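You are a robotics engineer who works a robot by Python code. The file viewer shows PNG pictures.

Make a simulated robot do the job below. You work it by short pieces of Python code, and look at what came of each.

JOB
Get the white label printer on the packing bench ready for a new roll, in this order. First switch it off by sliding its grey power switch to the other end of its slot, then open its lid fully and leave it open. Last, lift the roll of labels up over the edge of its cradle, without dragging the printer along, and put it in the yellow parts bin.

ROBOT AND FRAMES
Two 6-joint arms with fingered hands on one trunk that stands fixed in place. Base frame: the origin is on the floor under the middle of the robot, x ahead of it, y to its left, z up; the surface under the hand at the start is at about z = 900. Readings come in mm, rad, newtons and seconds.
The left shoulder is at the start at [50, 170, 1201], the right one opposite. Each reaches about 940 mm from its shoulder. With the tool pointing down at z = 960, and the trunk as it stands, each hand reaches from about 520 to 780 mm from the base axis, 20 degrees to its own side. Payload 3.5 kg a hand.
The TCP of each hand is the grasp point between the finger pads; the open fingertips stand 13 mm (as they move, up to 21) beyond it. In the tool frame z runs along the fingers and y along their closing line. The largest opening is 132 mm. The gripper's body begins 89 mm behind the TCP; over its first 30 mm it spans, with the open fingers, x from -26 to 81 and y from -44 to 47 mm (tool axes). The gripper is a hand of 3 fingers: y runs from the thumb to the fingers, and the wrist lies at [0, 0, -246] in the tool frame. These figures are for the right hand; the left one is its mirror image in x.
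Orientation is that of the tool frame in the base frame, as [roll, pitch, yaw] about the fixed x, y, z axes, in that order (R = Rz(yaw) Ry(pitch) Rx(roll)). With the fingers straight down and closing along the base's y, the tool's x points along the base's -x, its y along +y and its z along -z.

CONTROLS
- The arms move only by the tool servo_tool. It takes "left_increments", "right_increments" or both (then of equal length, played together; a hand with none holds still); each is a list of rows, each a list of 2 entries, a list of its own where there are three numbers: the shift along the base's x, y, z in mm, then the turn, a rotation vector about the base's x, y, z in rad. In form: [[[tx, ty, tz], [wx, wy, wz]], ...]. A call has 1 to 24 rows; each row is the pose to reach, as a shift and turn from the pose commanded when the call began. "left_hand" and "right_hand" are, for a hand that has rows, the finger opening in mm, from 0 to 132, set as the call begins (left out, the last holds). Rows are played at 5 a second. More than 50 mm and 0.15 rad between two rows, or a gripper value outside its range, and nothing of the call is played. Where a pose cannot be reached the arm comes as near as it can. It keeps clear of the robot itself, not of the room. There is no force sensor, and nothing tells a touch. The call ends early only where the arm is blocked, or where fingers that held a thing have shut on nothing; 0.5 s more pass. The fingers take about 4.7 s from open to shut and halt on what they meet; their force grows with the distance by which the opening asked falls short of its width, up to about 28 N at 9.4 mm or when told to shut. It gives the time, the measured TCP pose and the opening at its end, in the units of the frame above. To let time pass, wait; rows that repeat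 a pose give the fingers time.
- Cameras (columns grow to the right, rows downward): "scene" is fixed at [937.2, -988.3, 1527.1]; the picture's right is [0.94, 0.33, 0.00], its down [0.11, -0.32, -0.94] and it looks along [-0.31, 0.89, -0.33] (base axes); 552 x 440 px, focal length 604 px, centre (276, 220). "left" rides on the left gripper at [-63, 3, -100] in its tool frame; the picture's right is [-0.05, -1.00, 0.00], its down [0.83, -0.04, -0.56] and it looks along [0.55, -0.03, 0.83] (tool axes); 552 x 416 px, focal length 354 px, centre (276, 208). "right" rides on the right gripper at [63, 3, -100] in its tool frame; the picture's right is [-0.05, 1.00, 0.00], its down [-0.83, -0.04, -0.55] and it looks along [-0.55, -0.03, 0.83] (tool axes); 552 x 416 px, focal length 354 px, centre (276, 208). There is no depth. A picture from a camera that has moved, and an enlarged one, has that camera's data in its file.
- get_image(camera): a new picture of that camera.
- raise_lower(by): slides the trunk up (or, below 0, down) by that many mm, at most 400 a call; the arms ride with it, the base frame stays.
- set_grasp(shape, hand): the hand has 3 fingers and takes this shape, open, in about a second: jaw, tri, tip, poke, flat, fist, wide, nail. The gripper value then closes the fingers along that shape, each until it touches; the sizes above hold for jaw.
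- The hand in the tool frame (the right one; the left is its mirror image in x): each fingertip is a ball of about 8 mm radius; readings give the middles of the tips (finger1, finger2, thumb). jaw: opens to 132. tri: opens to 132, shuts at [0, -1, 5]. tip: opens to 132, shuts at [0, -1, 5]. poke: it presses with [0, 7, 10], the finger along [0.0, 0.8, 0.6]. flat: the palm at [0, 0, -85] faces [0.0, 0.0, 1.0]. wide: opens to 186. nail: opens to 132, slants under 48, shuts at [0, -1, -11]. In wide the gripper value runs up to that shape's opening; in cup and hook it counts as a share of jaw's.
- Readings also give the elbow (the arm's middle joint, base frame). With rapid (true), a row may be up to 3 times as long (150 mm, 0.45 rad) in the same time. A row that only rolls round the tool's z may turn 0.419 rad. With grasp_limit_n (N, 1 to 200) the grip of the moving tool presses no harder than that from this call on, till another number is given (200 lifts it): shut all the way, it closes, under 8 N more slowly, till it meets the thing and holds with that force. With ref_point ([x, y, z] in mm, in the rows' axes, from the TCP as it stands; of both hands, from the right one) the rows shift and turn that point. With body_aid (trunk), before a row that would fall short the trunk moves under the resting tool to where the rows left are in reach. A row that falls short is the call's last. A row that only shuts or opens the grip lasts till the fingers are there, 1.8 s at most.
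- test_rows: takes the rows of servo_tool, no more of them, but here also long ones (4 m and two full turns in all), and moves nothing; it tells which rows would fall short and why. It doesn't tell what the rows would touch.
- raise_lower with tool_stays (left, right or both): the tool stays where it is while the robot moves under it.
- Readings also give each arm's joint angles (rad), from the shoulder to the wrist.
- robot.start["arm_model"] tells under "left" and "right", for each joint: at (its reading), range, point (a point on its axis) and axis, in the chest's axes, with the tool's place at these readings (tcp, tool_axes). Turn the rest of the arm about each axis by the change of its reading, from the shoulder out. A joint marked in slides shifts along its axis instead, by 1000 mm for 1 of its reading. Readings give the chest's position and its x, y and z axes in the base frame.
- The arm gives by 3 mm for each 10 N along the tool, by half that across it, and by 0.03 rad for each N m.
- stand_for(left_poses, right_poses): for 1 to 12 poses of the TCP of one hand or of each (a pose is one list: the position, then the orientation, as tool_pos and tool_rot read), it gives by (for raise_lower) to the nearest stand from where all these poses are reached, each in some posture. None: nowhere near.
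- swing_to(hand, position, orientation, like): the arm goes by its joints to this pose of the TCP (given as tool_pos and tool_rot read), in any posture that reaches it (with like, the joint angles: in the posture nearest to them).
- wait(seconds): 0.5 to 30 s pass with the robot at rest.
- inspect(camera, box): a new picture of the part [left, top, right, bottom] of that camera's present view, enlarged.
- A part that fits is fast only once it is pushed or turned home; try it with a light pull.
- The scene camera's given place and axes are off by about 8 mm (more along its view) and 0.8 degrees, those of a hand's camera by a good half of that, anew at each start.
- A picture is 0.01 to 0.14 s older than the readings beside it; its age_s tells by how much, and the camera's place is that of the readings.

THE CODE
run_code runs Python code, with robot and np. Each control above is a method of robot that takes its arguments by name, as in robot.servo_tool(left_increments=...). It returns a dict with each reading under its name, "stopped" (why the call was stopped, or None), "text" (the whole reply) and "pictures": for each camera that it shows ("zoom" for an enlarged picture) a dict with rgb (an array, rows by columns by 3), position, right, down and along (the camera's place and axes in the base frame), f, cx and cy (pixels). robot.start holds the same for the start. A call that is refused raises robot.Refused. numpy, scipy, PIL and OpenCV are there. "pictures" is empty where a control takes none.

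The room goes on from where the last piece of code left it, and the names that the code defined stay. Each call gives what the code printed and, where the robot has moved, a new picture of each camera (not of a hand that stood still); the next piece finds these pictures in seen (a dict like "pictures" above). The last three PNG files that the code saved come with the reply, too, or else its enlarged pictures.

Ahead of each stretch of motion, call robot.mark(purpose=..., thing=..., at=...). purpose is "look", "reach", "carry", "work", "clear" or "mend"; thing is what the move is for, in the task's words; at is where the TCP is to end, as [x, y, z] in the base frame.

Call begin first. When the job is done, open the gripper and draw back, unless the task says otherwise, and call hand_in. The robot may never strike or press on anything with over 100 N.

Request:
begin()

```text
The code runs in /workdir/runs/start0.
clock: 0.0
left_tool_pos: [572.0, 248.9, 1204.2]
left_tool_rot: [3.14, 0.004, 3.141]
left_gripper_width: 131.7
left_shape: jaw
left_fingertips: [[-11.7, 74.7, 5.7], [11.8, 73.6, 4.8], [0.3, -75.3, 3.8]]
left_joint angles: [0.15, 2.016, 0.0, 0.162, -0.002, -2.011, 1.421]
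left_elbow: [480.0, 233.6, 1409.0]
right_tool_pos: [609.9, -277.6, 1204.7]
right_tool_rot: [3.141, 0.001, 3.141]
right_gripper_width: 131.9
right_shape: jaw
right_fingertips: [[12.5, 74.7, 4.8], [-12.3, 74.6, 4.7], [0.5, -75.3, 3.7]]
right_joint angles: [0.188, 1.986, 0.0, 0.202, 0.0, -1.986, -1.759]
right_elbow: [516.7, -257.1, 1412.5]
trunk travel left (down, up): [-686.0, 24.0]
chest position: [1.0, 0.5, 1201.0]
chest axes: [[1.0, -0.0002, -0.001], [0.0002, 1.0, 0.0], [0.001, 0.0, 1.0]]
at 0 s; pictures: scene, right, left
```

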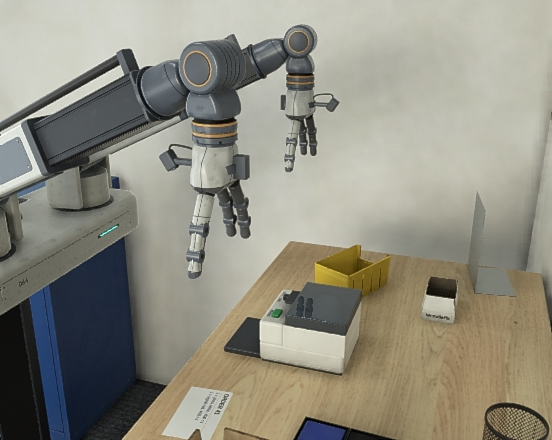

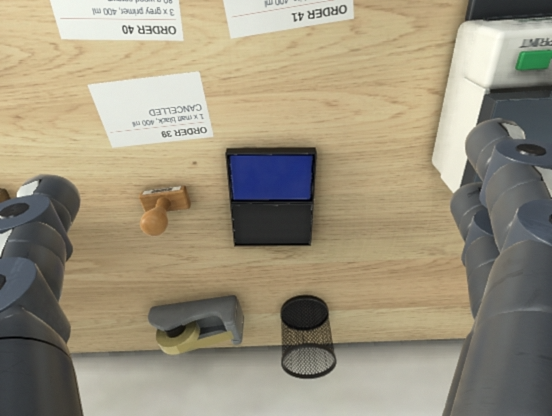

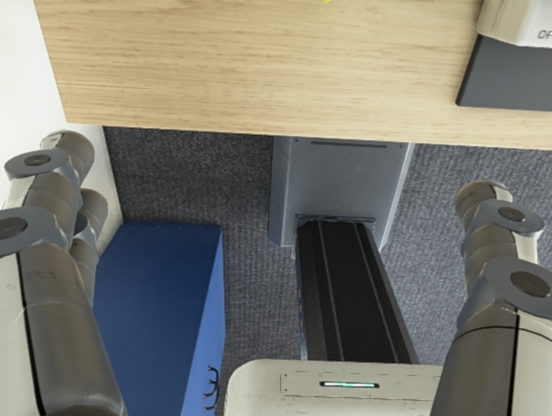

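```python
import json
print({k:v for k,v in robot.start.items() if k not in('pictures','text')})
for c,p in robot.start['pictures'].items(): print(c,{k:v for k,v in p.items() if k!='rgb'})
r1=robot.inspect(camera='scene',box=[215,255,395,395])
r2=robot.inspect(camera='right',box=[400,0,552,200])
r3=robot.inspect(camera='left',box=[420,0,552,130])
print({k:v for k,v in r1['pictures']['zoom'].items() if k!='rgb'}, r1['pictures']['zoom']['rgb'].shape)
```

```text
{'stopped': None, 'clock': 0.0, 'left_tool_pos': [572.0, 248.9, 1204.2], 'left_tool_rot': [3.14, 0.004, 3.141], 'left_gripper_width': 131.7, 'left_shape': 'jaw', 'left_fingertips': [[-11.7, 74.7, 5.7], [11.8, 73.6, 4.8], [0.3, -75.3, 3.8]], 'left_joint angles': [0.15, 2.016, 0.0, 0.162, -0.002, -2.011, 1.421], 'left_elbow': [480.0, 233.6, 1409.0], 'right_tool_pos': [609.9, -277.6, 1204.7], 'right_tool_rot': [3.141, 0.001, 3.141], 'right_gripper_width': 131.9, 'right_shape': 'jaw', 'right_fingertips': [[12.5, 74.7, 4.8], [-12.3, 74.6, 4.7], [0.5, -75.3, 3.7]], 'right_joint angles': [0.188, 1.986, 0.0, 0.202, 0.0, -1.986, -1.759], 'right_elbow': [516.7, -257.1, 1412.5], 'trunk travel left (down, up)': [-686.0, 24.0], 'chest position': [1.0, 0.5, 1201.0], 'chest axes': [[1.0, -0.0002, -0.001], [0.0002, 1.0, 0.0], [0.001, 0.0, 1.0]], 'arm_model': {'left': {'at': [0.14957, 2.01638, 0.0, 0.16144, -0.00105, -2.0101, 1.4207], 'range': [[-1.8675, 1.8675], [0.66323, 2.40855], [0.0, 0.0], [0.0, 0.27925], [-2.86234, 2.86234], [-2.00713, 2.00713], [-3.00197, 3.00197]], 'point': [[48.9, 170.0, -129.2], [48.8, 170.0, 0.8], [316.3, 210.4, 130.4], [478.2, 234.8, 208.8], [478.2, 234.8, 208.8], [567.4, 248.2, 251.9], [567.9, 248.3, 186.9]], 'axis': [[-0.001, 0.0, 1.0], [0.149, -0.9888, 0.0002], [0.0, 0.0, 0.0], [0.8918, 0.1344, 0.4319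], [-0.8918, -0.1344, -0.4319], [0.1494, -0.9888, -0.0008], [-0.0071, -0.0019, 1.0]], 'slides': [False, False, False, True, False, False, False], 'tcp': [569.1, 248.7, 5.6], 'tool_axes': [[-1.0, 0.0002, -0.0071], [0.0002, 1.0, 0.0019], [0.0071, 0.0019, -1.0]]}, 'right': {'at': [0.18902, 1.98636, 0.0, 0.20263, 0.0, -1.98618, -1.75947], 'range': [[-1.8675, 1.8675], [0.66323, 2.40855], [0.0, 0.0], [0.0, 0.27925], [-2.86234, 2.86234], [-2.00713, 2.00713], [-3.00197, 3.00197]], 'point': [[48.9, -170.0, -129.2], [48.8, -170.0, 0.8], [318.2, -221.5, 122.2], [518.2, -259.8, 212.2], [518.2, -259.8, 212.2], [608.0, -277.0, 252.7], [608.1, -277.0, 187.7]], 'axis': [[0.001, 0.0, -1.0], [-0.1879, -0.9822, -0.0002], [0.0, 0.0, 0.0], [0.8982, -0.1719, 0.4046], [0.8982, -0.1719, 0.4046], [-0.1879, -0.9822, -0.0002], [0.0012, 0.0, -1.0]], 'slides': [False, False, False, True, False, False, False], 'tcp': [608.3, -277.0, 6.3], 'tool_axes': [[-1.0, 0.0003, -0.0012], [0.0003, 1.0, 0.0], [0.0012, 0.0, -1.0]]}}}
scene {'position': array([ 937.2, -988.3, 1527.1]), 'right': array([0.9446, 0.3282, 0.    ]), 'down': array([ 0.1098, -0.3161, -0.9424]), 'along': array([-0.3093,  0.8902, -0.3346]), 'f': 604.4, 'cx': 276.0, 'cy': 220.0, 'age_s': 0.084}
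right {'position': array([ 547.2, -275.9, 1306.1]), 'right': array([0.0523, 0.9986, 0.0011]), 'down': array([ 0.8304, -0.0441,  0.5554]), 'along': array([ 0.5547, -0.0282, -0.8316]), 'f': 354.0, 'cx': 276.0, 'cy': 208.0, 'age_s': 0.092}
left {'position': array([ 634.2,  252.1, 1304. ]), 'right': array([ 5.010e-02, -9.988e-01,  9.000e-04]), 'down': array([-0.8338, -0.0414,  0.5505]), 'along': array([-0.5498, -0.0283, -0.8348]), 'f': 354.0, 'cx': 276.0, 'cy': 208.0, 'age_s': 0.101}
{'position': array([ 937.2, -988.3, 1527.1]), 'right': array([0.9446, 0.3282, 0.    ]), 'down': array([ 0.1098, -0.3161, -0.9424]), 'along': array([-0.3093,  0.8902, -0.3346]), 'f': 1853.6, 'cx': 187.1, 'cy': -102.0, 'age_s': 0.084} (440, 552, 3)
at 0 s; pictures: 002_zoom.png, 003_zoom.png, 004_zoom.png
```

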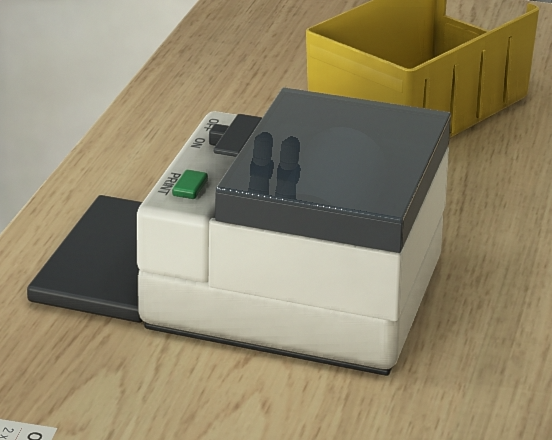

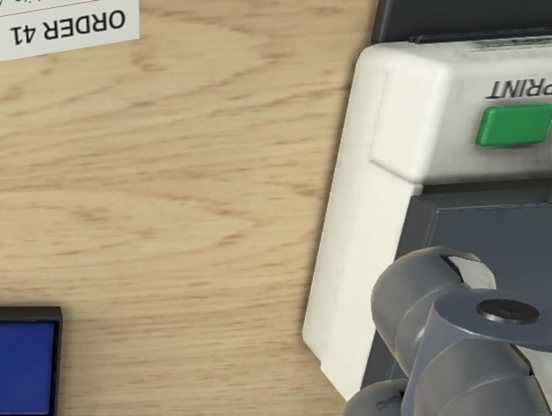

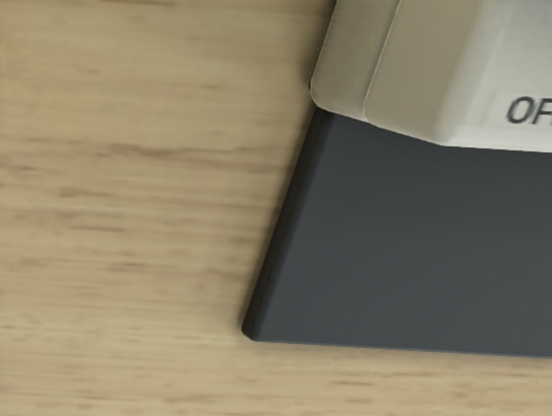

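```python
r1=robot.inspect(camera='scene',box=[255,275,335,339])
r2=robot.inspect(camera='scene',box=[305,235,397,308])
r3=robot.inspect(camera='scene',box=[140,100,320,290])
S0=robot.start['pictures']
def ray(p,u,v):
    d=np.array(p['along'])+np.array(p['right'])*(u-p['cx'])/p['f']+np.array(p['down'])*(v-p['cy'])/p['f']
    return np.array(p['position'],float),d/np.linalg.norm(d)
def onz(p,u,v,z):
    o,d=ray(p,u,v); return o+d*(z-o[2])/d[2]
def proj(p,X):
    d=np.array(X,float)-p['position']; a=d@p['along']
    return np.array([p['cx']+p['f']*(d@p['right'])/a,p['cy']+p['f']*(d@p['down'])/a])
def tri(*obs):
    A=np.zeros((3,3));b=np.zeros(3)
    for p,u,v in obs:
        o,d=ray(p,u,v);M=np.eye(3)-np.outer(d,d);A+=M;b+=M@o
    X=np.linalg.solve(A,b)
    return X,[np.round(proj(p,X)-[u,v],1) for p,u,v in obs]
np.set_printoptions(precision=1,suppress=True)
Z1=r1['pictures']['zoom'];Z2=r2['pictures']['zoom']
for z in (Z1,Z2): print({k:v for k,v in z.items() if k in('f','cx','cy')})
```

```text
{'f': 4155.6, 'cx': 145.4, 'cy': -378.1}
{'f': 3626.7, 'cx': -174.0, 'cy': -89.0}
at 0 s; pictures: 005_zoom.png, 006_zoom.png, 007_zoom.png
```

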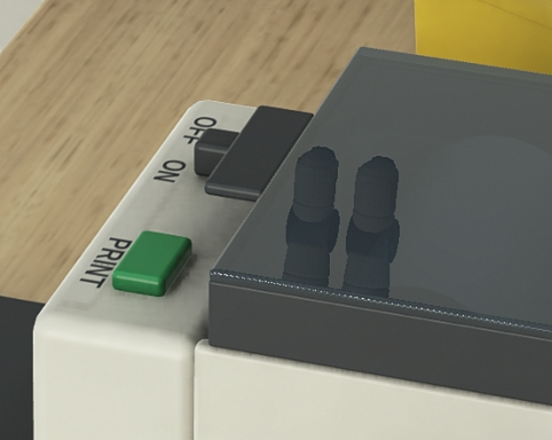

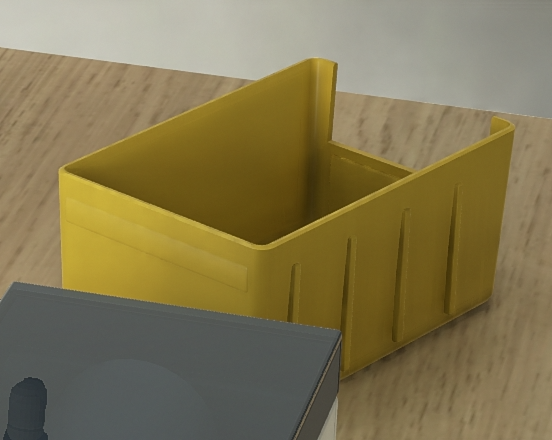

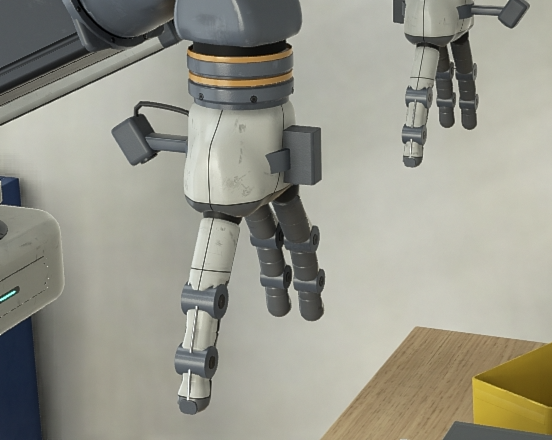

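```python
Z0=dict(S0['scene']);Z0.update(f=1853.6,cx=187.1,cy=-102.0)
R=S0['right'];L=S0['left']
Rz=robot.inspect(camera='right',box=[400,0,552,200])['pictures']['zoom']
Lz=robot.inspect(camera='left',box=[420,0,552,130])['pictures']['zoom']
print('green', tri((Z1,152,255),(Rz,515,125)))
print('lid front right top',tri((Z1,211,270),(Rz,416,197)))
print('tray left front corner',tri((Z0,102,196),(Lz,252,338)))
print('OFF O',tri((Z1,207,120),(Lz,520,108)))
for n,(u,v) in dict(base_fr=(146,328),base_br=(388,375),tray_fr=(28,301),tray_fl=(102,196)).items(): print(n,onz(Z0,u,v,900))
for z in (980,990,1000,1010,1020):
    print(z,[ (n,onz(Z0,u,v,z)) for n,(u,v) in dict(lfr=(216,188),lbr=(402,221),lbl=(449,112),lfl=(283,88)).items()])
print('table',onz(S0['scene'],291,241,900),onz(S0['scene'],543,271,900),onz(L,68,122,900),onz(L,552,149,900),onz(S0['scene'],122,440,900))
print(tri((S0['scene'],291,241),(L,68,122)))
```

```text
green (array([ 618.5,  -70.4, 1004.6]), [array([-5.9,  4.1]), array([2.9, 3.9])])
lid front right top (array([ 643.1, -106.6, 1020.3]), [array([-19.8,  14.1]), array([ 9.2, 12.7])])
tray left front corner (array([520.7,  44.4, 917.3]), [array([4.5, 1.8]), array([0.1, 9.9])])
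OFF O (array([602.7,  36.7, 991.6]), [array([9.5, 2.4]), array([-1.1, 12.4])])
base_fr [591.7 -70.6 900. ]
base_br [743.1 -70.7 900. ]
tray_fr [511.2 -66.2 900. ]
tray_fl [505.   75.1 900. ]
980 [('lfr', array([622.4, -28.3, 980. ])), ('lbr', array([739.1, -30.6, 980. ])), ('lbl', array([735.9, 122.3, 980. ])), ('lfl', array([621.1, 121.6, 980. ]))]
990 [('lfr', array([628.1, -45.8, 990. ])), ('lbr', array([742.7, -48.1, 990. ])), ('lbl', array([739.6, 102. , 990. ])), ('lfl', array([626.8, 101.3, 990. ]))]
1000 [('lfr', array([ 633.9,  -63.4, 1000. ])), ('lbr', array([ 746.3,  -65.6, 1000. ])), ('lbl', array([ 743.2,   81.7, 1000. ])), ('lfl', array([ 632.6,   81. , 1000. ]))]
1010 [('lfr', array([ 639.6,  -80.9, 1010. ])), ('lbr', array([ 749.9,  -83.1, 1010. ])), ('lbl', array([ 746.9,   61.4, 1010. ])), ('lfl', array([ 638.4,   60.7, 1010. ]))]
1020 [('lfr', array([ 645.4,  -98.5, 1020. ])), ('lbr', array([ 753.5, -100.6, 1020. ])), ('lbl', array([ 750.6,   41.1, 1020. ])), ('lfl', array([ 644.2,   40.5, 1020. ]))]
table [455.7 526.5 900. ] [1114.8  538.9  900. ] [477.2 489.2 900. ] [472. -97. 900.] [ 465.2 -348.4  900. ]
(array([477.8, 477.6, 919.1]), [array([2.3, 0.7]), array([1.9, 5.8])])
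at 0 s; pictures: 008_zoom.png, 009_zoom.png
```

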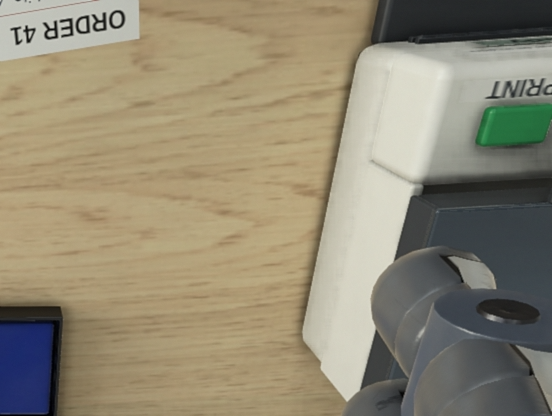

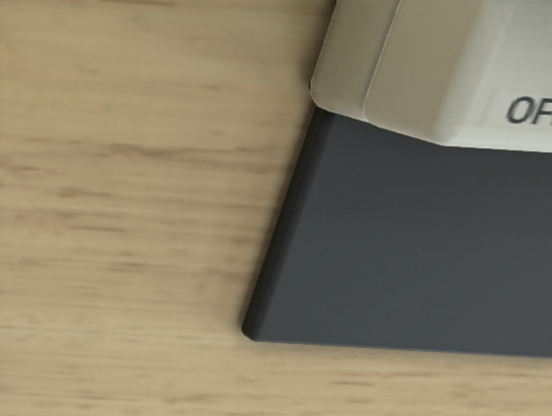

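```python
A=robot.inspect(camera='scene',box=[170,210,262,283])['pictures']['zoom']
B=robot.inspect(camera='scene',box=[255,115,347,188])['pictures']['zoom']
from scipy.spatial.transform import Rotation as Rot
def Rm(rpy): return Rot.from_euler('xyz',rpy).as_matrix()
def tips(r,h): return np.array(r[h+'_tool_pos'])+np.array(r[h+'_fingertips'])@Rm(r[h+'_tool_rot']).T
for t in tips(robot.start,'right'): print(t,proj(A,t),proj(R,t))
for t in tips(robot.start,'left'): print(t,proj(B,t),proj(L,t))
```

```text
[ 597.4 -202.9 1199.9] [385.3 151.3] [510.  144.5]
[ 622.2 -203.  1200.1] [476.8 162.7] [488.3 208.6]
[ 609.4 -352.9 1201. ] [163.4 390.5] [ 65.6 198.3]
[ 583.8  323.6 1198.7] [378.9 254.5] [ 45.4 149.1]
[ 560.3  322.5 1199.5] [319.  248.4] [ 67.6 211.3]
[ 571.7  173.6 1200.3] [230.1 344.1] [492.  203.1]
at 0 s; pictures: 010_zoom.png, 011_zoom.png
```

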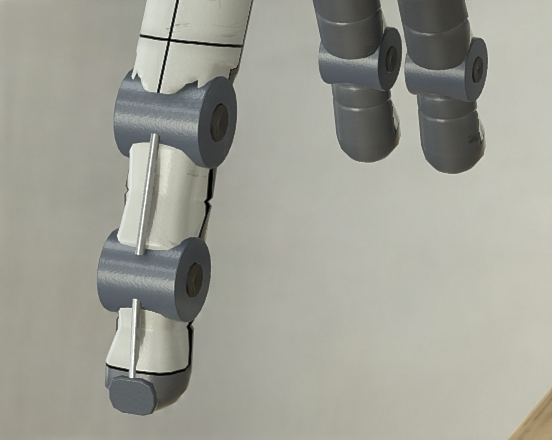

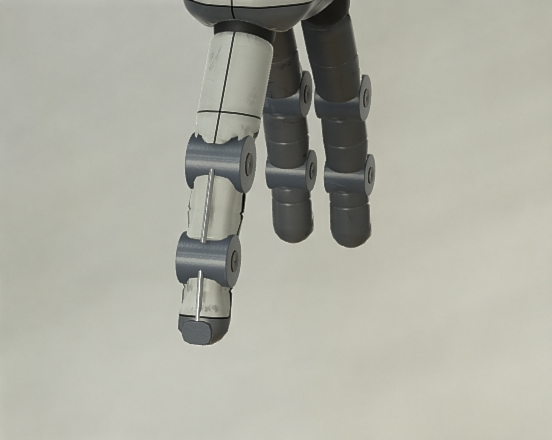

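```python
robot.mark(purpose='reach',thing='grey power switch of the label printer',at=[605,-5,1005])
r=robot.set_grasp(shape='poke',hand='right')
print(r['text'])
P1=robot.inspect(camera='scene',box=[140,140,300,290])['pictures']['zoom']
rp=r
```

```text
clock: 1.6
left_tool_pos: [572.2, 249.1, 1204.6]
left_tool_rot: [3.14, 0.002, 3.141]
left_gripper_width: 131.7
left_shape: jaw
left_fingertips: [[-11.7, 74.7, 5.7], [11.8, 73.6, 4.8], [0.3, -75.3, 3.8]]
left_joint angles: [0.15, 2.016, 0.0, 0.162, -0.002, -2.011, 1.421]
left_elbow: [480.0, 233.6, 1409.0]
right_tool_pos: [610.1, -277.4, 1205.0]
right_tool_rot: [3.141, -0.001, 3.141]
right_gripper_width: 0.0
right_shape: poke
right_fingertips: [[11.4, 16.2, -18.2], [-11.4, 15.6, -17.8], [-0.1, 25.3, -14.4]]
right_joint angles: [0.188, 1.986, 0.0, 0.202, 0.0, -1.988, -1.759]
right_elbow: [522.2, -258.3, 1414.5]
trunk travel left (down, up): [-686.0, 24.0]
chest position: [1.0, 0.5, 1201.0]
chest axes: [[1.0, 0.0, -0.001], [0.0, 1.0, 0.0], [0.001, 0.0, 1.0]]
at 2 s; pictures: scene, right, 013_zoom.png
```

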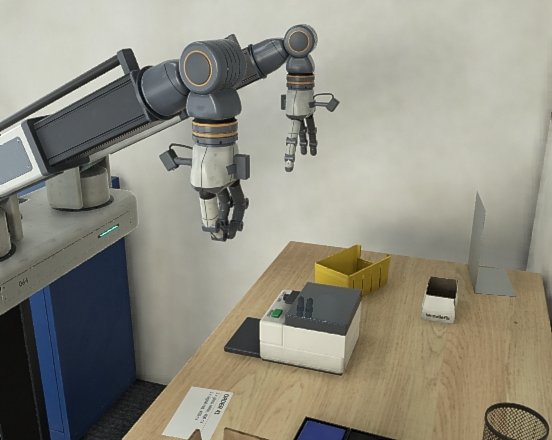

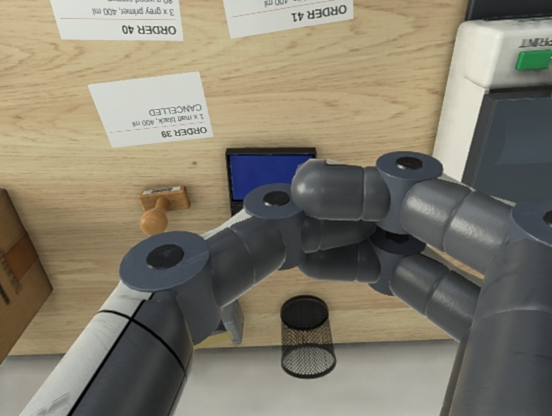

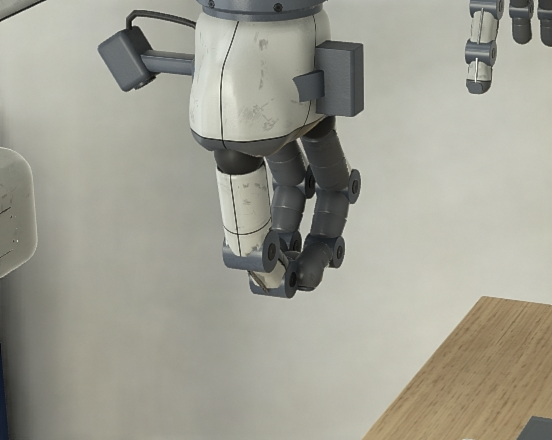

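```python
r=robot.get_image(camera='right')
print(r['text']); print([k for k in r])
t=robot.test_rows(right_increments=[[[0,0,0],[0,0,0]]]); print(t['text'])
robot.inspect(camera='right',box=[200,110,520,350])
robot.inspect(camera='scene',box=[180,180,272,253])
```

```text
taken
['stopped', 'text', 'taken', 'pictures']
every row is in reach
right fingertips at the last pose, as now bent (base frame): [[598.0, -261.0, 1224.0], [622.0, -261.0, 1224.0], [610.0, -252.0, 1220.0]]
at 2 s; pictures: scene, 017_zoom.png, 018_zoom.png
```

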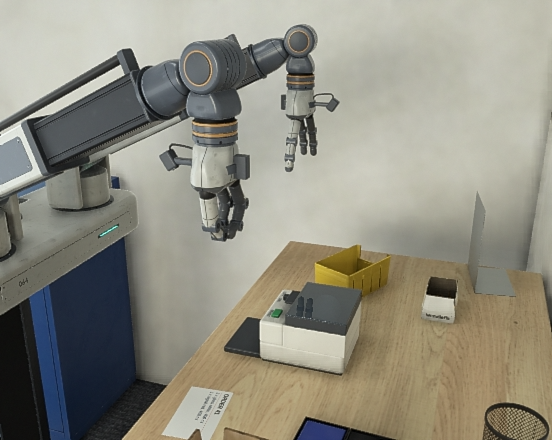

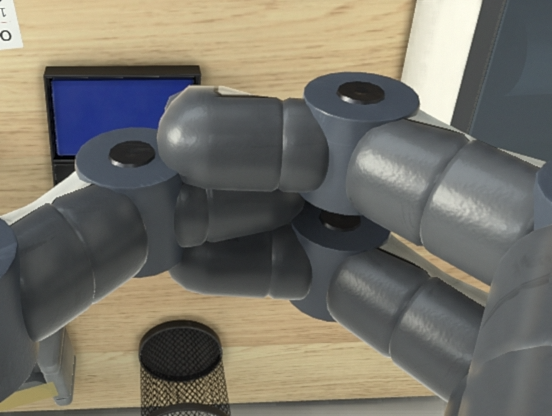

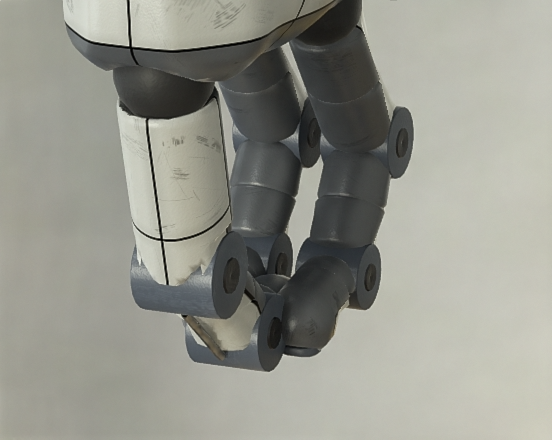

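```python
DOWN=Rm([np.pi,0,np.pi])
cmd={'right':[np.array([610.1,-277.4,1205.0]),DOWN.copy()],'left':[np.array([572.2,249.1,1204.6]),DOWN.copy()]}
def rv(Ra,Rb): return Rot.from_matrix(Rb@Ra.T).as_rotvec()
def RV(v): return Rot.from_rotvec(v).as_matrix()
def rows_for(h,poses):
    p0,R0=cmd[h]
    return [[[float(x) for x in (np.array(p)-p0)],[float(x) for x in rv(R0,Rr)]] for p,Rr in poses]
def line(h,p,Rr=None,step=35,astep=0.11,n=None,start=None):
    p0,R0=start if start is not None else cmd[h]; p=np.array(p,float); Rr=R0 if Rr is None else Rr
    w=rv(R0,Rr)
    if n is None: n=max(2,int(np.ceil(max(np.linalg.norm(p-p0)/step,np.linalg.norm(w)/astep))))
    out=[]
    for i in range(1,n+1):
        t=i/n; s=0.5*t+0.5*(3*t*t-2*t**3)
        out.append((p0+s*(p-p0),RV(s*w)@R0))
    return out
def show(r,h):
    print('t',r['clock'],'stopped',r['stopped'],h,r[h+'_tool_pos'],r[h+'_tool_rot'],'w',r[h+'_gripper_width'],r[h+'_fingertips'],'q',r[h+'_joint angles'],'chest',r['chest position'])
def play(h,poses,**kw):
    global last
    r=robot.servo_tool(**{h+'_increments':rows_for(h,poses)},**kw)
    if r['stopped'] is None: cmd[h]=[np.array(poses[-1][0],float),poses[-1][1]]
    else:
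        print(r['text']); cmd[h]=[np.array(r[h+'_tool_pos']),Rm(r[h+'_tool_rot'])]
    show(r,h); last=r; return r
def test(h,poses): print(robot.test_rows(**{h+'_increments':rows_for(h,poses)})['text'])
ps=line('right',[608,-25,1095])
test('right',ps)
r=play('right',ps,right_hand=0)
```

```text
every row is in reach
right fingertips at the last pose, as now bent (base frame): [[595.0, -9.0, 1114.0], [619.0, -9.0, 1114.0], [607.0, 0.0, 1110.0]]
t 4.5 stopped None right [608.1, -22.9, 1095.8] [3.141, -0.001, 3.141] w 0.0 [[12.0, 19.3, -22.3], [-12.0, 19.2, -22.1], [-0.1, 27.2, -21.9]] q [-0.257, 1.813, 0.0, 0.175, 0.0, -1.813, -1.314] chest [1.0, 0.8, 1201.0]
at 4 s; pictures: scene, right
```

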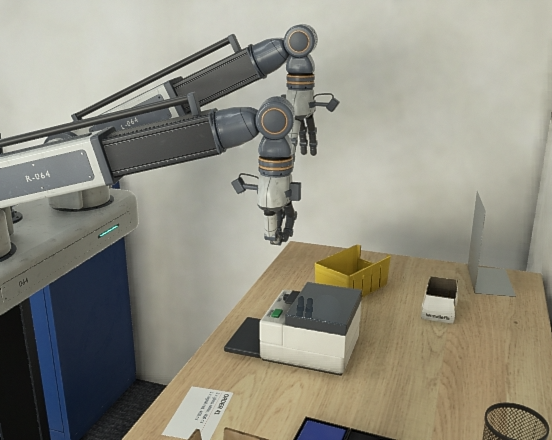

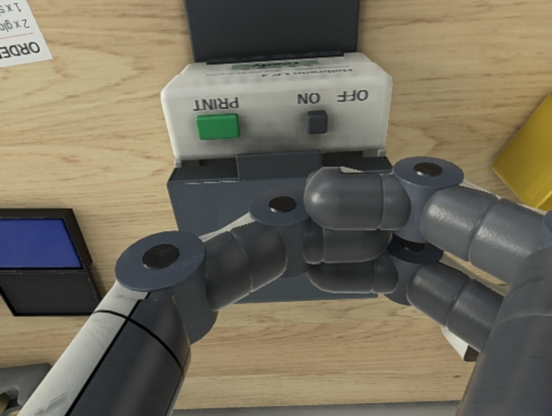

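```python
S1=dict(seen); r_1=last
C1=robot.inspect(camera='right',box=[150,30,410,226])['pictures']['zoom']
C2=robot.inspect(camera='right',box=[280,80,400,170])['pictures']['zoom']
C3=robot.inspect(camera='scene',box=[225,165,335,253])['pictures']['zoom']
print(robot.test_rows(right_increments=[[[0,0,0],[0,0,0]]])['text'])
for p in (C1,S1['right']): print({k:(np.round(v,4).tolist()) for k,v in p.items() if k!='rgb'})
```

```text
every row is in reach
right fingertips at the last pose, as now bent (base frame): [[595.0, -6.0, 1118.0], [619.0, -6.0, 1118.0], [607.0, 2.0, 1117.0]]
{'position': [545.8, -22.1, 1197.7], 'right': [0.0527, 0.9986, -0.0001], 'down': [0.8308, -0.0438, 0.5547], 'along': [0.554, -0.0293, -0.832], 'f': 751.3, 'cx': 267.5, 'cy': 377.8, 'age_s': 0.105}
{'position': [545.8, -22.1, 1197.7], 'right': [0.0527, 0.9986, -0.0001], 'down': [0.8308, -0.0438, 0.5547], 'along': [0.554, -0.0293, -0.832], 'f': 354.0, 'cx': 276.0, 'cy': 208.0, 'age_s': 0.105}
at 4 s; pictures: scene, 023_zoom.png, 024_zoom.png, 025_zoom.png
```

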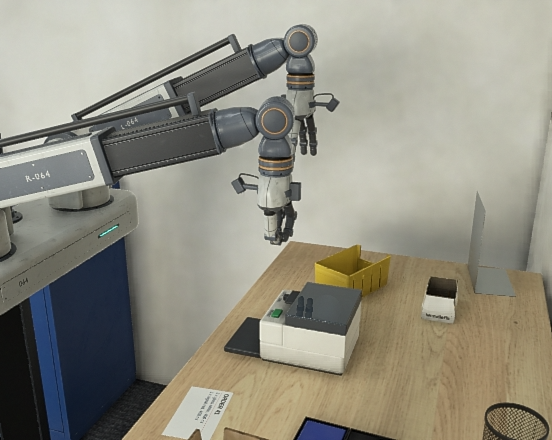

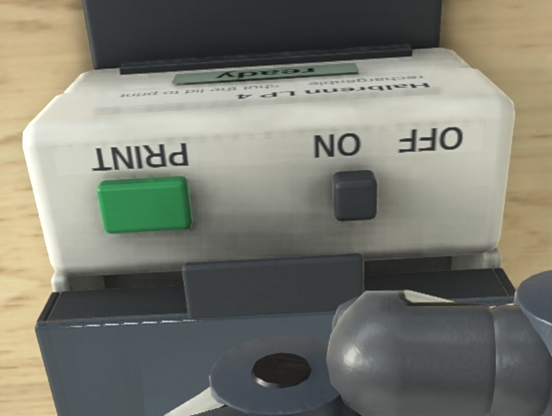

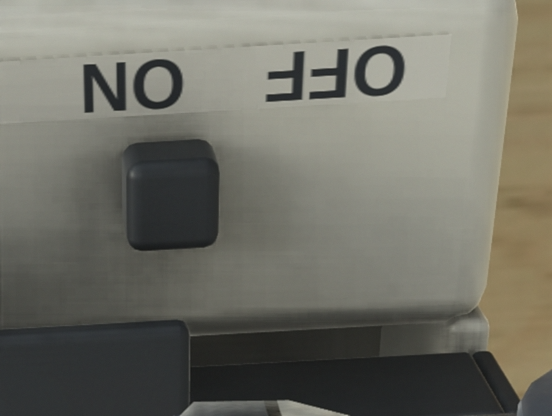

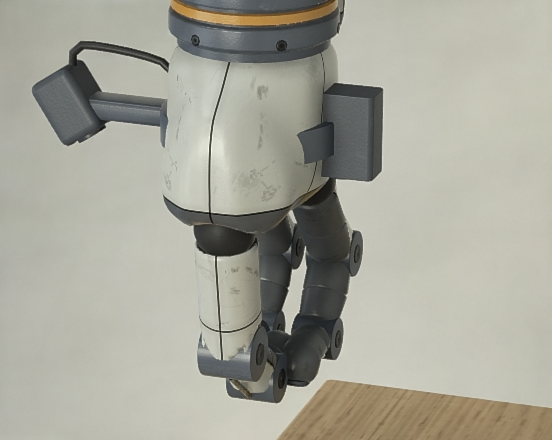

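```python
from scipy.optimize import least_squares
def corr(p,c):
    M=np.array([p['right'],p['down'],p['along']],float).T
    U,_,Vt=np.linalg.svd(M);M=U@Vt
    M2=M@RV(c[3:]);q=dict(p);q['position']=np.array(p['position'])+M@c[:3]
    q['right'],q['down'],q['along']=M2.T;return q
OB={ 'green':[('scene',Z1,152,256),('right',C1,143,210),('right',Rz,515,127)],
 'tab_fr':[('scene',Z1,205,183),('right',C1,184,265)],
 'tab_fl':[('scene',Z1,259,106),('right',C1,363,257)],
 'lid_fr':[('scene',Z1,210,270),('right',C1,36,323),('right',Rz,413,196)],
 'knob_fr':[('scene',Z1,195,143),('right',C2,126,165)],
 'knob_fl':[('scene',Z1,206,127),('right',C2,219,160)],
 'ON':[('scene',Z1,167,171),('right',C2,133,86)],
 'O':[('scene',Z1,206,121),('right',C2,380,71),('left',Lz,522,109)],
 'PRINT':[('scene',Z1,106,263),('right',C1,141,156)],
 'T':[('right',C1,102,168),('right',Rz,494,97)],
 'o41':[('right',R,382,18),('right',S1['right'],52,57),('scene',S0['scene'],232,392)],
 'tray':[('scene',Z0,102,196),('left',Lz,253,340)],
 'tablecorner':[('scene',S0['scene'],290.5,241),('left',L,68,122)],
}
tr=tips(robot.start,'right');tl=tips(robot.start,'left')
KN=[('scene',A,366,131,tr[0]),('scene',A,452,142,tr[1]),('scene',A,150,372,tr[2]),('scene',B,351,228,tl[0]),('scene',B,292,223,tl[1]),('scene',B,205,321,tl[2])]
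cams=['scene','right','left']
def bundle():
    global CC,PT
    names=list(OB)
    x0=np.concatenate([np.zeros(18)]+[tri(*[(p,u,v) for c,p,u,v in OB[n]])[0] for n in names])
    def sig(c,p): return max(0.5*p['f']/(604 if c=='scene' else 354),1.0)
    def res(x):
        cc={c:x[6*i:6*i+6] for i,c in enumerate(cams)};o=[]
        for c in cams:
            s=1 if c=='scene' else 0.55
            o+=list(cc[c]/(s*np.array([5,5,9,.009,.009,.009])))
        for i,n in enumerate(names):
            for c,p,u,v in OB[n]: o+=list((proj(corr(p,cc[c]),x[18+3*i:21+3*i])-[u,v])/sig(c,p))
        for c,p,u,v,X in KN: o+=list((proj(corr(p,cc[c]),X)-[u,v])/(p['f']*1.0/np.linalg.norm(X-p['position'])))
        return np.array(o)
    s=least_squares(res,x0,x_scale=np.array(([1]*3+[.002]*3)*3+[1]*(3*len(names))))
    cov=np.linalg.inv(s.jac.T@s.jac);sd=np.sqrt(np.diag(cov))
    CC={c:s.x[6*i:6*i+6] for i,c in enumerate(cams)};PT={n:s.x[18+3*i:21+3*i] for i,n in enumerate(names)}
    print('cost',s.cost)
    for c in cams: print(c,CC[c][:3],CC[c][3:]*1000)
    for i,n in enumerate(names): print(n,PT[n],sd[18+3*i:21+3*i],[np.round(proj(corr(p,CC[c]),PT[n])-[u,v],1).tolist() for c,p,u,v in OB[n]])
bundle()
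def cs(p): return corr(p,CC['scene'])
def cr(p): return corr(p,CC['right'])
def cl(p): return corr(p,CC['left'])
zl=PT['lid_fr'][2]
print([ (n,onz(cs(Z0),u,v,zl)) for n,(u,v) in dict(lfr=(216,188),lbr=(402,221),lbl=(449,112),lfl=(283,88)).items()])
zk=PT['knob_fr'][2]
print([onz(cr(C2),u,v,zk) for u,v in [(126,165),(219,160),(218,246),(128,251)]])
```

```text
cost 257.8037186950746
scene [-7.1 11.  31.7] [ 4.5 11.8 20.6]
right [-2.6 -1.4 -6.5] [-7.  15.8 15.4]
left [ 4.1  2.3 -5. ] [-0.9  5.5  1.6]
green [ 618.6  -59.3 1000.6] [1.4 2.1 1.6] [[0.3, -7.4], [0.8, 1.2], [-1.6, -2.1]]
tab_fr [ 629.   -48.1 1015.2] [1.4 2.1 1.6] [[-1.8, 0.8], [0.1, 0.2]]
tab_fl [ 629.9    0.6 1014.9] [1.4 2.1 1.6] [[1.6, -0.9], [-0.1, -0.2]]
lid_fr [ 645.3  -94.6 1010.1] [1.4 2.2 1.6] [[0.1, 23.6], [-3.1, -4.8], [5.9, 7.9]]
knob_fr [ 612.4   -6.  1004. ] [1.4 2.1 1.6] [[-3.4, 1.5], [0.4, 0.7]]
knob_fl [ 612.6    5.7 1003.5] [1.4 2.1 1.6] [[-0.8, 0.4], [0.1, 0.2]]
ON [605.4  -4.2 994.4] [1.4 2.1 1.7] [[2.2, -0.8], [-0.2, -0.4]]
O [605.9  27.7 993.4] [1.4 2.  1.5] [[0.1, 2.7], [0.6, 0.2], [0.4, 0.4]]
PRINT [605.2 -58.8 994. ] [1.4 2.1 1.7] [[-2.2, 0.6], [0.1, 0.2]]
T [607.1 -69.3 997.7] [1.4 2.2 1.7] [[0.4, 1.9], [-0.5, -2.6]]
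o41 [ 584.9 -179.3  927.6] [1.6 2.4 2.2] [[-9.7, -3.5], [3.9, -0.0], [3.6, -10.9]]
tray [524.6  38.5 923.6] [1.6 2.2 2. ] [[-0.6, -0.2], [-0.0, -0.4]]
tablecorner [482.9 474.2 918.7] [3.2 6.5 5. ] [[0.5, 0.1], [0.0, 0.2]]
[('lfr', array([ 642. ,  -83.9, 1010.1])), ('lbr', array([ 749.2,  -91. , 1010.1])), ('lbl', array([ 748.8,   48.1, 1010.1])), ('lfl', array([ 643.3,   52.8, 1010.1]))]
[array([ 612.4,   -6. , 1004. ]), array([ 612.5,    5.6, 1004. ]), array([ 623.9,    5.8, 1004. ]), array([ 623.8,   -5.9, 1004. ])]
at 4 s; pictures: none, as the robot has not moved
```

```python
OB['lid_fr']=[('scene',Z1,210,270),('right',C1,36,323),('right',Rz,433,207)]
o41=OB.pop('o41')
bundle()
print(tri(*[(corr(p,CC[c]),u,v) for c,p,u,v in o41]))
print(tri(*[(corr(p,CC[c]),u,v) for c,p,u,v in o41[:2]]))
from PIL import Image, ImageDraw
def crop(p,box,s,name):
    Image.fromarray(p['rgb']).crop(box).resize(((box[2]-box[0])*s,(box[3]-box[1])*s),Image.BICUBIC).save(name)
crop(R,(340,0,420,60),8,'a.png');crop(S1['right'],(0,20,80,80),8,'b.png');crop(Rz,(380,150,500,240),6,'c.png')
```

```text
cost 9.652511446400188
scene [-1.3 -0.9 -2.6] [-7.3  7.4  9.4]
right [ 2.2 -1.1 -1.1] [-3.   1.2  8.8]
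left [ 1.9 -0.5 -4.4] [ 1.3  3.6 -2. ]
green [622.  -58.9 992.5] [1.4 2.2 1.7] [[1.2, -2.7], [0.1, -0.3], [-0.3, 0.1]]
tab_fr [ 632.3  -46.9 1008.9] [1.4 2.1 1.7] [[-1.4, 0.5], [0.1, 0.1]]
tab_fl [ 633.     2.2 1008.8] [1.4 2.1 1.7] [[1.1, -0.6], [-0.1, -0.1]]
lid_fr [ 648.   -92.  1008.3] [1.4 2.2 1.7] [[-2.1, 2.8], [-0.2, -0.6], [0.6, 1.3]]
knob_fr [615.5  -4.6 997.4] [1.4 2.1 1.7] [[-2.3, 0.9], [0.3, 0.4]]
knob_fl [615.6   7.2 997. ] [1.4 2.1 1.7] [[0.1, -0.0], [-0.0, -0.0]]
ON [608.5  -2.9 987.5] [1.4 2.1 1.8] [[3.7, -1.3], [-0.4, -0.7]]
O [608.7  29.  987.1] [1.5 2.  1.6] [[0.2, 0.7], [0.2, -0.1], [0.2, 0.0]]
PRINT [608.4 -58.1 986.8] [1.4 2.1 1.8] [[-0.1, 0.0], [0.0, 0.0]]
T [610.4 -69.1 989.4] [1.4 2.2 1.7] [[0.1, 0.5], [-0.1, -0.7]]
tray [525.7  38.3 913.6] [1.7 2.2 2.1] [[-0.5, -0.2], [-0.0, -0.3]]
tablecorner [480.6 484.4 905.7] [3.3 6.7 5.3] [[0.6, 0.2], [0.0, 0.3]]
(array([ 588. , -183.2,  908.6]), [array([-15.3,  -3.2]), array([10.7, -2.2]), array([ 3.6, -6.3])])
(array([ 586.6, -175.3,  936.6]), [array([ 0.1, -2.3]), array([1.1, 2.9])])
at 4 s; pictures: a.png, b.png, c.png
```

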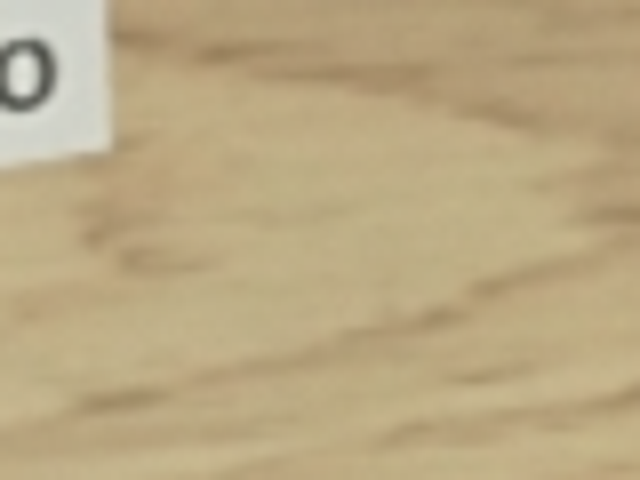

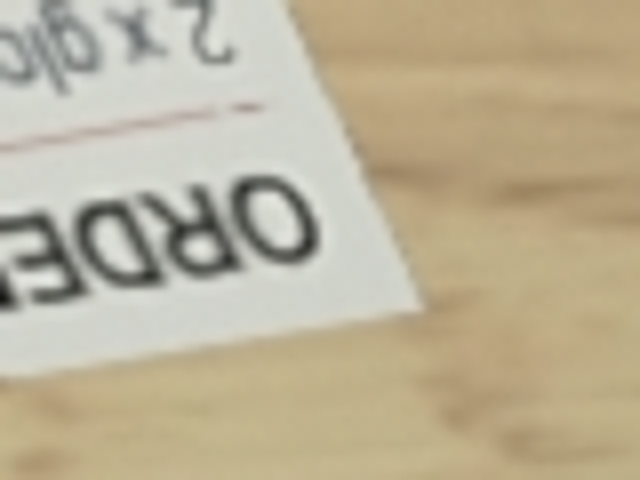

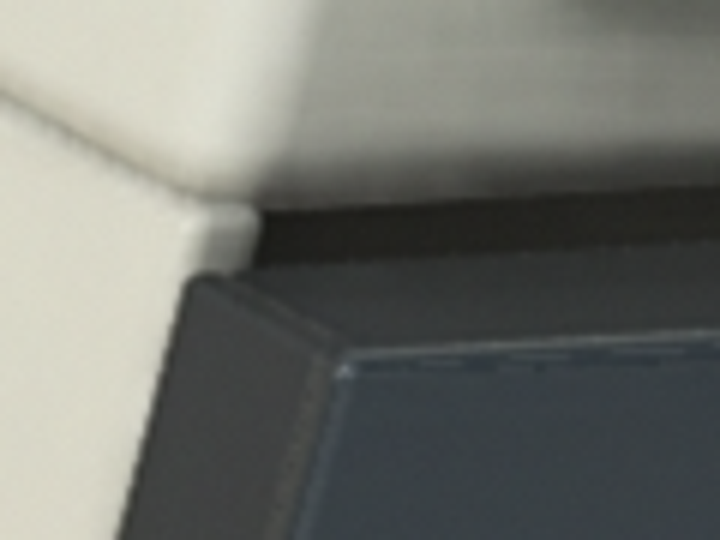

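```python
OB['o41']=[('right',R,354.1,18.8),('right',S1['right'],53.5,58.8),('scene',S0['scene'],232,392)]
OB['lid_fr']=[('scene',Z1,210,270),('right',C1,36,323),('right',Rz,435,208.5)]
bundle()
zl=PT['lid_fr'][2]
print([ (n,onz(cs(Z0),u,v,zl)) for n,(u,v) in dict(lfr=(216,188),lbr=(402,221),lbl=(449,112),lfl=(283,88)).items()])
zk=PT['knob_fr'][2]
print('knob',[onz(cr(C2),u,v,zk) for u,v in [(126,165),(219,160),(218,246),(128,251)]])
print('OFF',onz(cr(C2),335,75,PT['ON'][2]))
print('green',[onz(cr(C1),u,v,PT['green'][2]) for u,v in [(97,187),(189,184),(191,230),(102,234)]])
print('panel',[onz(cr(C1),u,v,PT['ON'][2]) for u,v in [(24,130),(515,107),(500,250),(55,275)]])
zt=PT['o41'][2]
for n,(u,v) in dict(base_fr=(146,328),base_br=(388,375),tray_fr=(28,301)).items(): print(n,onz(cs(Z0),u,v,zt))
print('binbottom',onz(cs(Z2),492,300,zt),onz(cs(Z2),345,376,zt), onz(cr(S1['right']),493,167,zt),onz(cr(S1['right']),523,204,zt))
for z in (965,975,985): print(z,[onz(cs(Z2),u,v,z) for u,v in [(60,169),(261,248),(515,123),(320,58)]],onz(cr(S1['right']),551,95,z))
```

```text
cost 10.502669077441057
scene [-2.1 -1.5 -1.7] [-7.8  8.2  6.4]
right [ 2.8  0.3 -1.8] [-0.6 -3.1  8.1]
left [ 2.1 -0.8 -4.6] [ 2.1  3.7 -1.9]
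green [622.6 -59.5 992.7] [1.4 2.1 1.6] [[0.3, -1.7], [0.0, -0.5], [-0.1, 0.5]]
tab_fr [ 633.   -47.3 1009.4] [1.4 2.1 1.6] [[-1.6, 0.6], [0.1, 0.1]]
tab_fl [ 633.7    2.  1009.2] [1.4 2.1 1.6] [[1.3, -0.6], [-0.1, -0.1]]
lid_fr [ 648.5  -92.4 1009.4] [1.4 2.2 1.6] [[-2.7, 1.1], [0.0, -0.2], [0.2, 0.6]]
knob_fr [616.1  -4.8 997.8] [1.4 2.1 1.7] [[-2.6, 1.0], [0.3, 0.5]]
knob_fl [616.3   6.9 997.4] [1.4 2.1 1.7] [[-0.1, 0.0], [0.0, 0.0]]
ON [609.1  -3.2 987.8] [1.4 2.1 1.7] [[3.2, -1.1], [-0.3, -0.6]]
O [609.3  28.8 987.3] [1.4 2.  1.6] [[0.1, 1.2], [0.3, -0.0], [0.2, 0.1]]
PRINT [608.9 -58.7 987.2] [1.4 2.1 1.7] [[-1.2, 0.3], [0.1, 0.1]]
T [610.9 -69.8 989.7] [1.4 2.2 1.7] [[0.1, 0.3], [-0.1, -0.4]]
tray [526.5  38.2 913.8] [1.7 2.2 2. ] [[-0.8, -0.3], [-0.1, -0.4]]
tablecorner [481.4 484.  905.9] [3.3 6.7 5.3] [[0.6, 0.2], [0.0, 0.3]]
o41 [ 590.9 -195.6  904.8] [1.7 2.4 2.3] [[0.0, -0.5], [-0.3, -0.3], [1.9, 0.2]]
[('lfr', array([ 649.4,  -92.6, 1009.4])), ('lbr', array([ 758.6,  -96. , 1009.4])), ('lbl', array([ 757.5,   44.8, 1009.4])), ('lfl', array([ 650.2,   45.3, 1009.4]))]
knob [array([616.1,  -4.9, 997.8]), array([616.1,   6.9, 997.8]), array([627.6,   7. , 997.8]), array([627.6,  -4.7, 997.8])]
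OFF [609.3  22.9 987.8]
green [array([615.2, -71.4, 992.7]), array([615.9, -45.4, 992.7]), array([629.7, -46.4, 992.7]), array([629.3, -72.6, 992.7])]
panel [array([599.5, -89.8, 987.8]), array([601.7,  45.4, 987.8]), array([644. ,  46. , 987.8]), array([643.8, -90.9, 987.8])]
base_fr [604.3 -89.2 904.8]
base_br [753.2 -90.9 904.8]
tray_fr [525.1 -84.1 904.8]
binbottom [773.3 297.1 904.8] [731.3 216.1 904.8] [708.4 173.5 904.8] [752.1 214.8 904.8]
965 [array([615.6, 234.3, 965. ]), array([703. , 189.4, 965. ]), array([773.2, 332.4, 965. ]), array([687.6, 374.8, 965. ])] [623.6 157.4 965. ]
975 [array([621.3, 212.6, 975. ]), array([707.1, 168.5, 975. ]), array([776.1, 309. , 975. ]), array([692. , 350.6, 975. ])] [620.2 149.9 975. ]
985 [array([627. , 190.9, 985. ]), array([711.3, 147.6, 985. ]), array([779. , 285.5, 985. ]), array([696.4, 326.4, 985. ])] [616.9 142.3 985. ]
at 4 s; pictures: none, as the robot has not moved
```

```python
def Rb(b):
    b=np.radians(b); return np.array([[0,1,0],[np.sin(b),0,np.cos(b)],[np.cos(b),0,-np.sin(b)]],float).T
RS=Rb(45)
th=np.array([0,-44,12.])
goal=np.array([612,-20,1015])-RS@th
print(goal)
ps=line('right',goal,RS,astep=0.115)
print(len(ps))
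test('right',ps)
for p,Rr in ps: print(p,[p+Rr@np.array(t) for t in ([0,-70,10],[12,70,10],[-12,70,10])])
```

```text
[ 634.6  -20.  1054.6]
15
every row is in reach
right fingertips at the last pose, as now bent (base frame): [[632.0, -8.0, 1085.0], [632.0, -32.0, 1085.0], [638.0, -20.0, 1090.0]]
[ 609.1  -24.8 1093.4] [array([ 605.2,  -94.4, 1081.6]), array([ 601.4,   46. , 1084.9]), array([ 625.4,   44.6, 1085.4])]
[ 610.4  -24.5 1091.3] [array([ 601.7,  -93.3, 1077.2]), array([ 608.4,   46.9, 1084.9]), array([ 632.2,   43.6, 1086.1])]
[ 612.   -24.2 1088.9] [array([ 597.8,  -91.4, 1071.8]), array([ 616.7,   47.2, 1085.2]), array([ 640. ,   41.8, 1087.1])]
[ 613.9  -23.9 1086.1] [array([ 593.7,  -88.4, 1065.4]), array([ 625.9,   46.8, 1085.7]), array([ 648.4,   38.9, 1088.4])]
[ 615.9  -23.5 1083. ] [array([ 589.7,  -84.4, 1058.4]), array([ 635.6,   45.3, 1086.7]), array([ 657. ,   34.9, 1089.9])]
[ 618.   -23.1 1079.8] [array([ 586.2,  -79.3, 1050.9]), array([ 645.4,   42.7, 1087.9]), array([ 665.2,   29.6, 1091.6])]
[ 620.2  -22.7 1076.5] [array([ 583.5,  -73.1, 1043.2]), array([ 654.9,   38.7, 1089.4]), array([ 672.7,   23.2, 1093.3])]
[ 622.4  -22.3 1073.1] [array([ 581.7,  -66.1, 1035.4]), array([ 663.6,   33.7, 1090.9]), array([ 679.1,   15.8, 1094.8])]
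[ 624.6  -21.9 1069.8] [array([ 581. ,  -58.5, 1027.9]), array([ 671.2,   27.7, 1092.5]), array([ 684.3,    7.9, 1096.2])]
[ 626.7  -21.5 1066.6] [array([ 581.4,  -50.7, 1020.9]), array([ 677.5,   21.1, 1093.9]), array([ 688. ,   -0.2, 1097.2])]
[ 628.7  -21.1 1063.5] [array([ 582.7,  -43. , 1014.5]), array([ 682.5,   14.3, 1095.1]), array([ 690.4,   -8.2, 1097.8])]
[ 630.6  -20.8 1060.7] [array([ 584.8,  -35.8, 1009. ]), array([ 686.2,    7.6, 1096. ]), array([ 691.7,  -15.7, 1098. ])]
[ 632.2  -20.5 1058.3] [array([ 587.3,  -29.4, 1004.4]), array([ 688.7,    1.4, 1096.6]), array([ 692. ,  -22.3, 1097.8])]
[ 633.6  -20.2 1056.2] [array([ 589.9,  -24.1, 1000.7]), array([ 690.3,   -3.8, 1096.9]), array([ 691.7,  -27.8, 1097.5])]
[ 634.6  -20.  1054.6] [array([592.2, -20. , 998. ]), array([ 691.2,   -8. , 1097. ]), array([ 691.2,  -32. , 1097. ])]
at 4 s; pictures: scene
```

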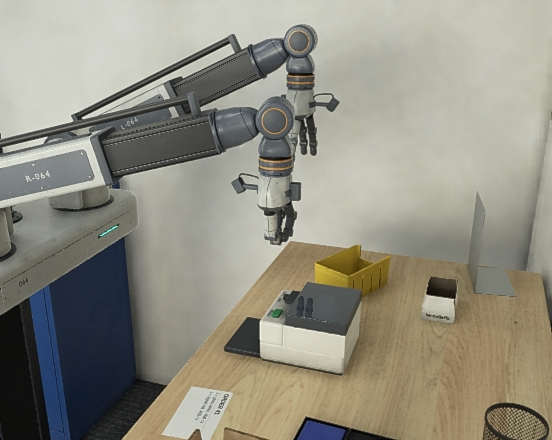

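```python
robot.mark(purpose='reach',thing='grey power switch of the label printer',at=[643,-18,1036])
r=robot.set_grasp(shape='jaw',hand='right');show(r,'right')
r=play('right',ps,right_hand=70)
print(tips(r,'right'))
D1=robot.inspect(camera='scene',box=[235,255,327,328])['pictures']['zoom']
```

```text
t 5.3 stopped None right [608.1, -22.9, 1095.6] [3.141, -0.001, 3.141] w 132.0 [[12.7, 77.8, 5.0], [-12.2, 76.9, 5.1], [0.2, -71.3, 6.0]] q [-0.257, 1.813, 0.0, 0.175, 0.0, -1.813, -1.314] chest [1.0, 0.8, 1201.0]
t 8.8 stopped None right [634.6, -19.5, 1056.1] [2.352, -0.003, 1.572] w 69.5 [[11.7, 43.1, 4.7], [-11.9, 42.8, 3.9], [-0.2, -45.0, 4.2]] q [-0.351, 1.639, 0.0, 0.016, -0.314, -0.902, 0.45] chest [0.9, 0.9, 1201.1]
[[ 668.3   -7.8 1083.4]
 [ 667.5  -31.4 1083.7]
 [ 605.9  -19.6 1021.2]]
at 9 s; pictures: scene, right, 032_zoom.png
```

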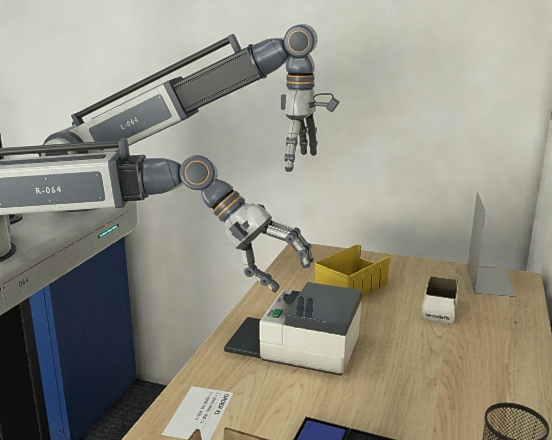

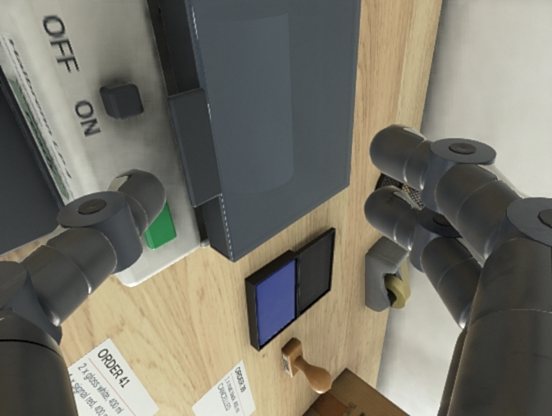

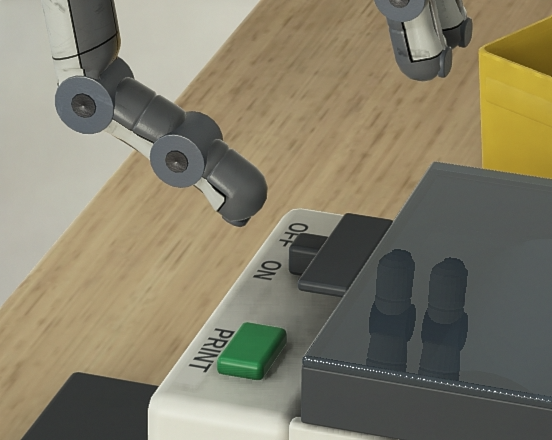

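```python
S2=dict(seen); r_2=last
D2=robot.inspect(camera='right',box=[30,40,260,270])['pictures']['zoom']
t2=tips(r_2,'right')
print(proj(cs(D1),t2[2]),proj(cr(D2),t2[2]),[proj(cr(S2['right']),t) for t in t2])
def overlay(p,pts,name,s=2):
    im=Image.fromarray(p['rgb']).resize((p['rgb'].shape[1]*s,p['rgb'].shape[0]*s),Image.BICUBIC);d=ImageDraw.Draw(im)
    for n,X in pts.items():
        rad=0
        if len(X)==4: rad=X[3]*p['f']/((np.array(X[:3])-p['position'])@p['along'])*s
        u,v=proj(p,X[:3])*s;d.ellipse([u-2,v-2,u+2,v+2],fill='red');d.text((u+4,v),n,fill='red')
        if rad: d.ellipse([u-rad,v-rad,u+rad,v+rad],outline='red')
    im.save(name)
pts=dict(PT);pts['th']=list(t2[2])+[8];pts['f1']=list(t2[0])+[8];pts['f2']=list(t2[1])+[8]
overlay(cs(D1),pts,'a.png');overlay(cr(D2),pts,'b.png');overlay(cr(S2['right']),pts,'c.png')
```

```text
[241.5 195.6] [246.2 273.5] [array([390.3, 145.5]), array([382.2, 206.5]), array([136.1, 191.2])]
at 9 s; pictures: a.png, b.png, c.png
```

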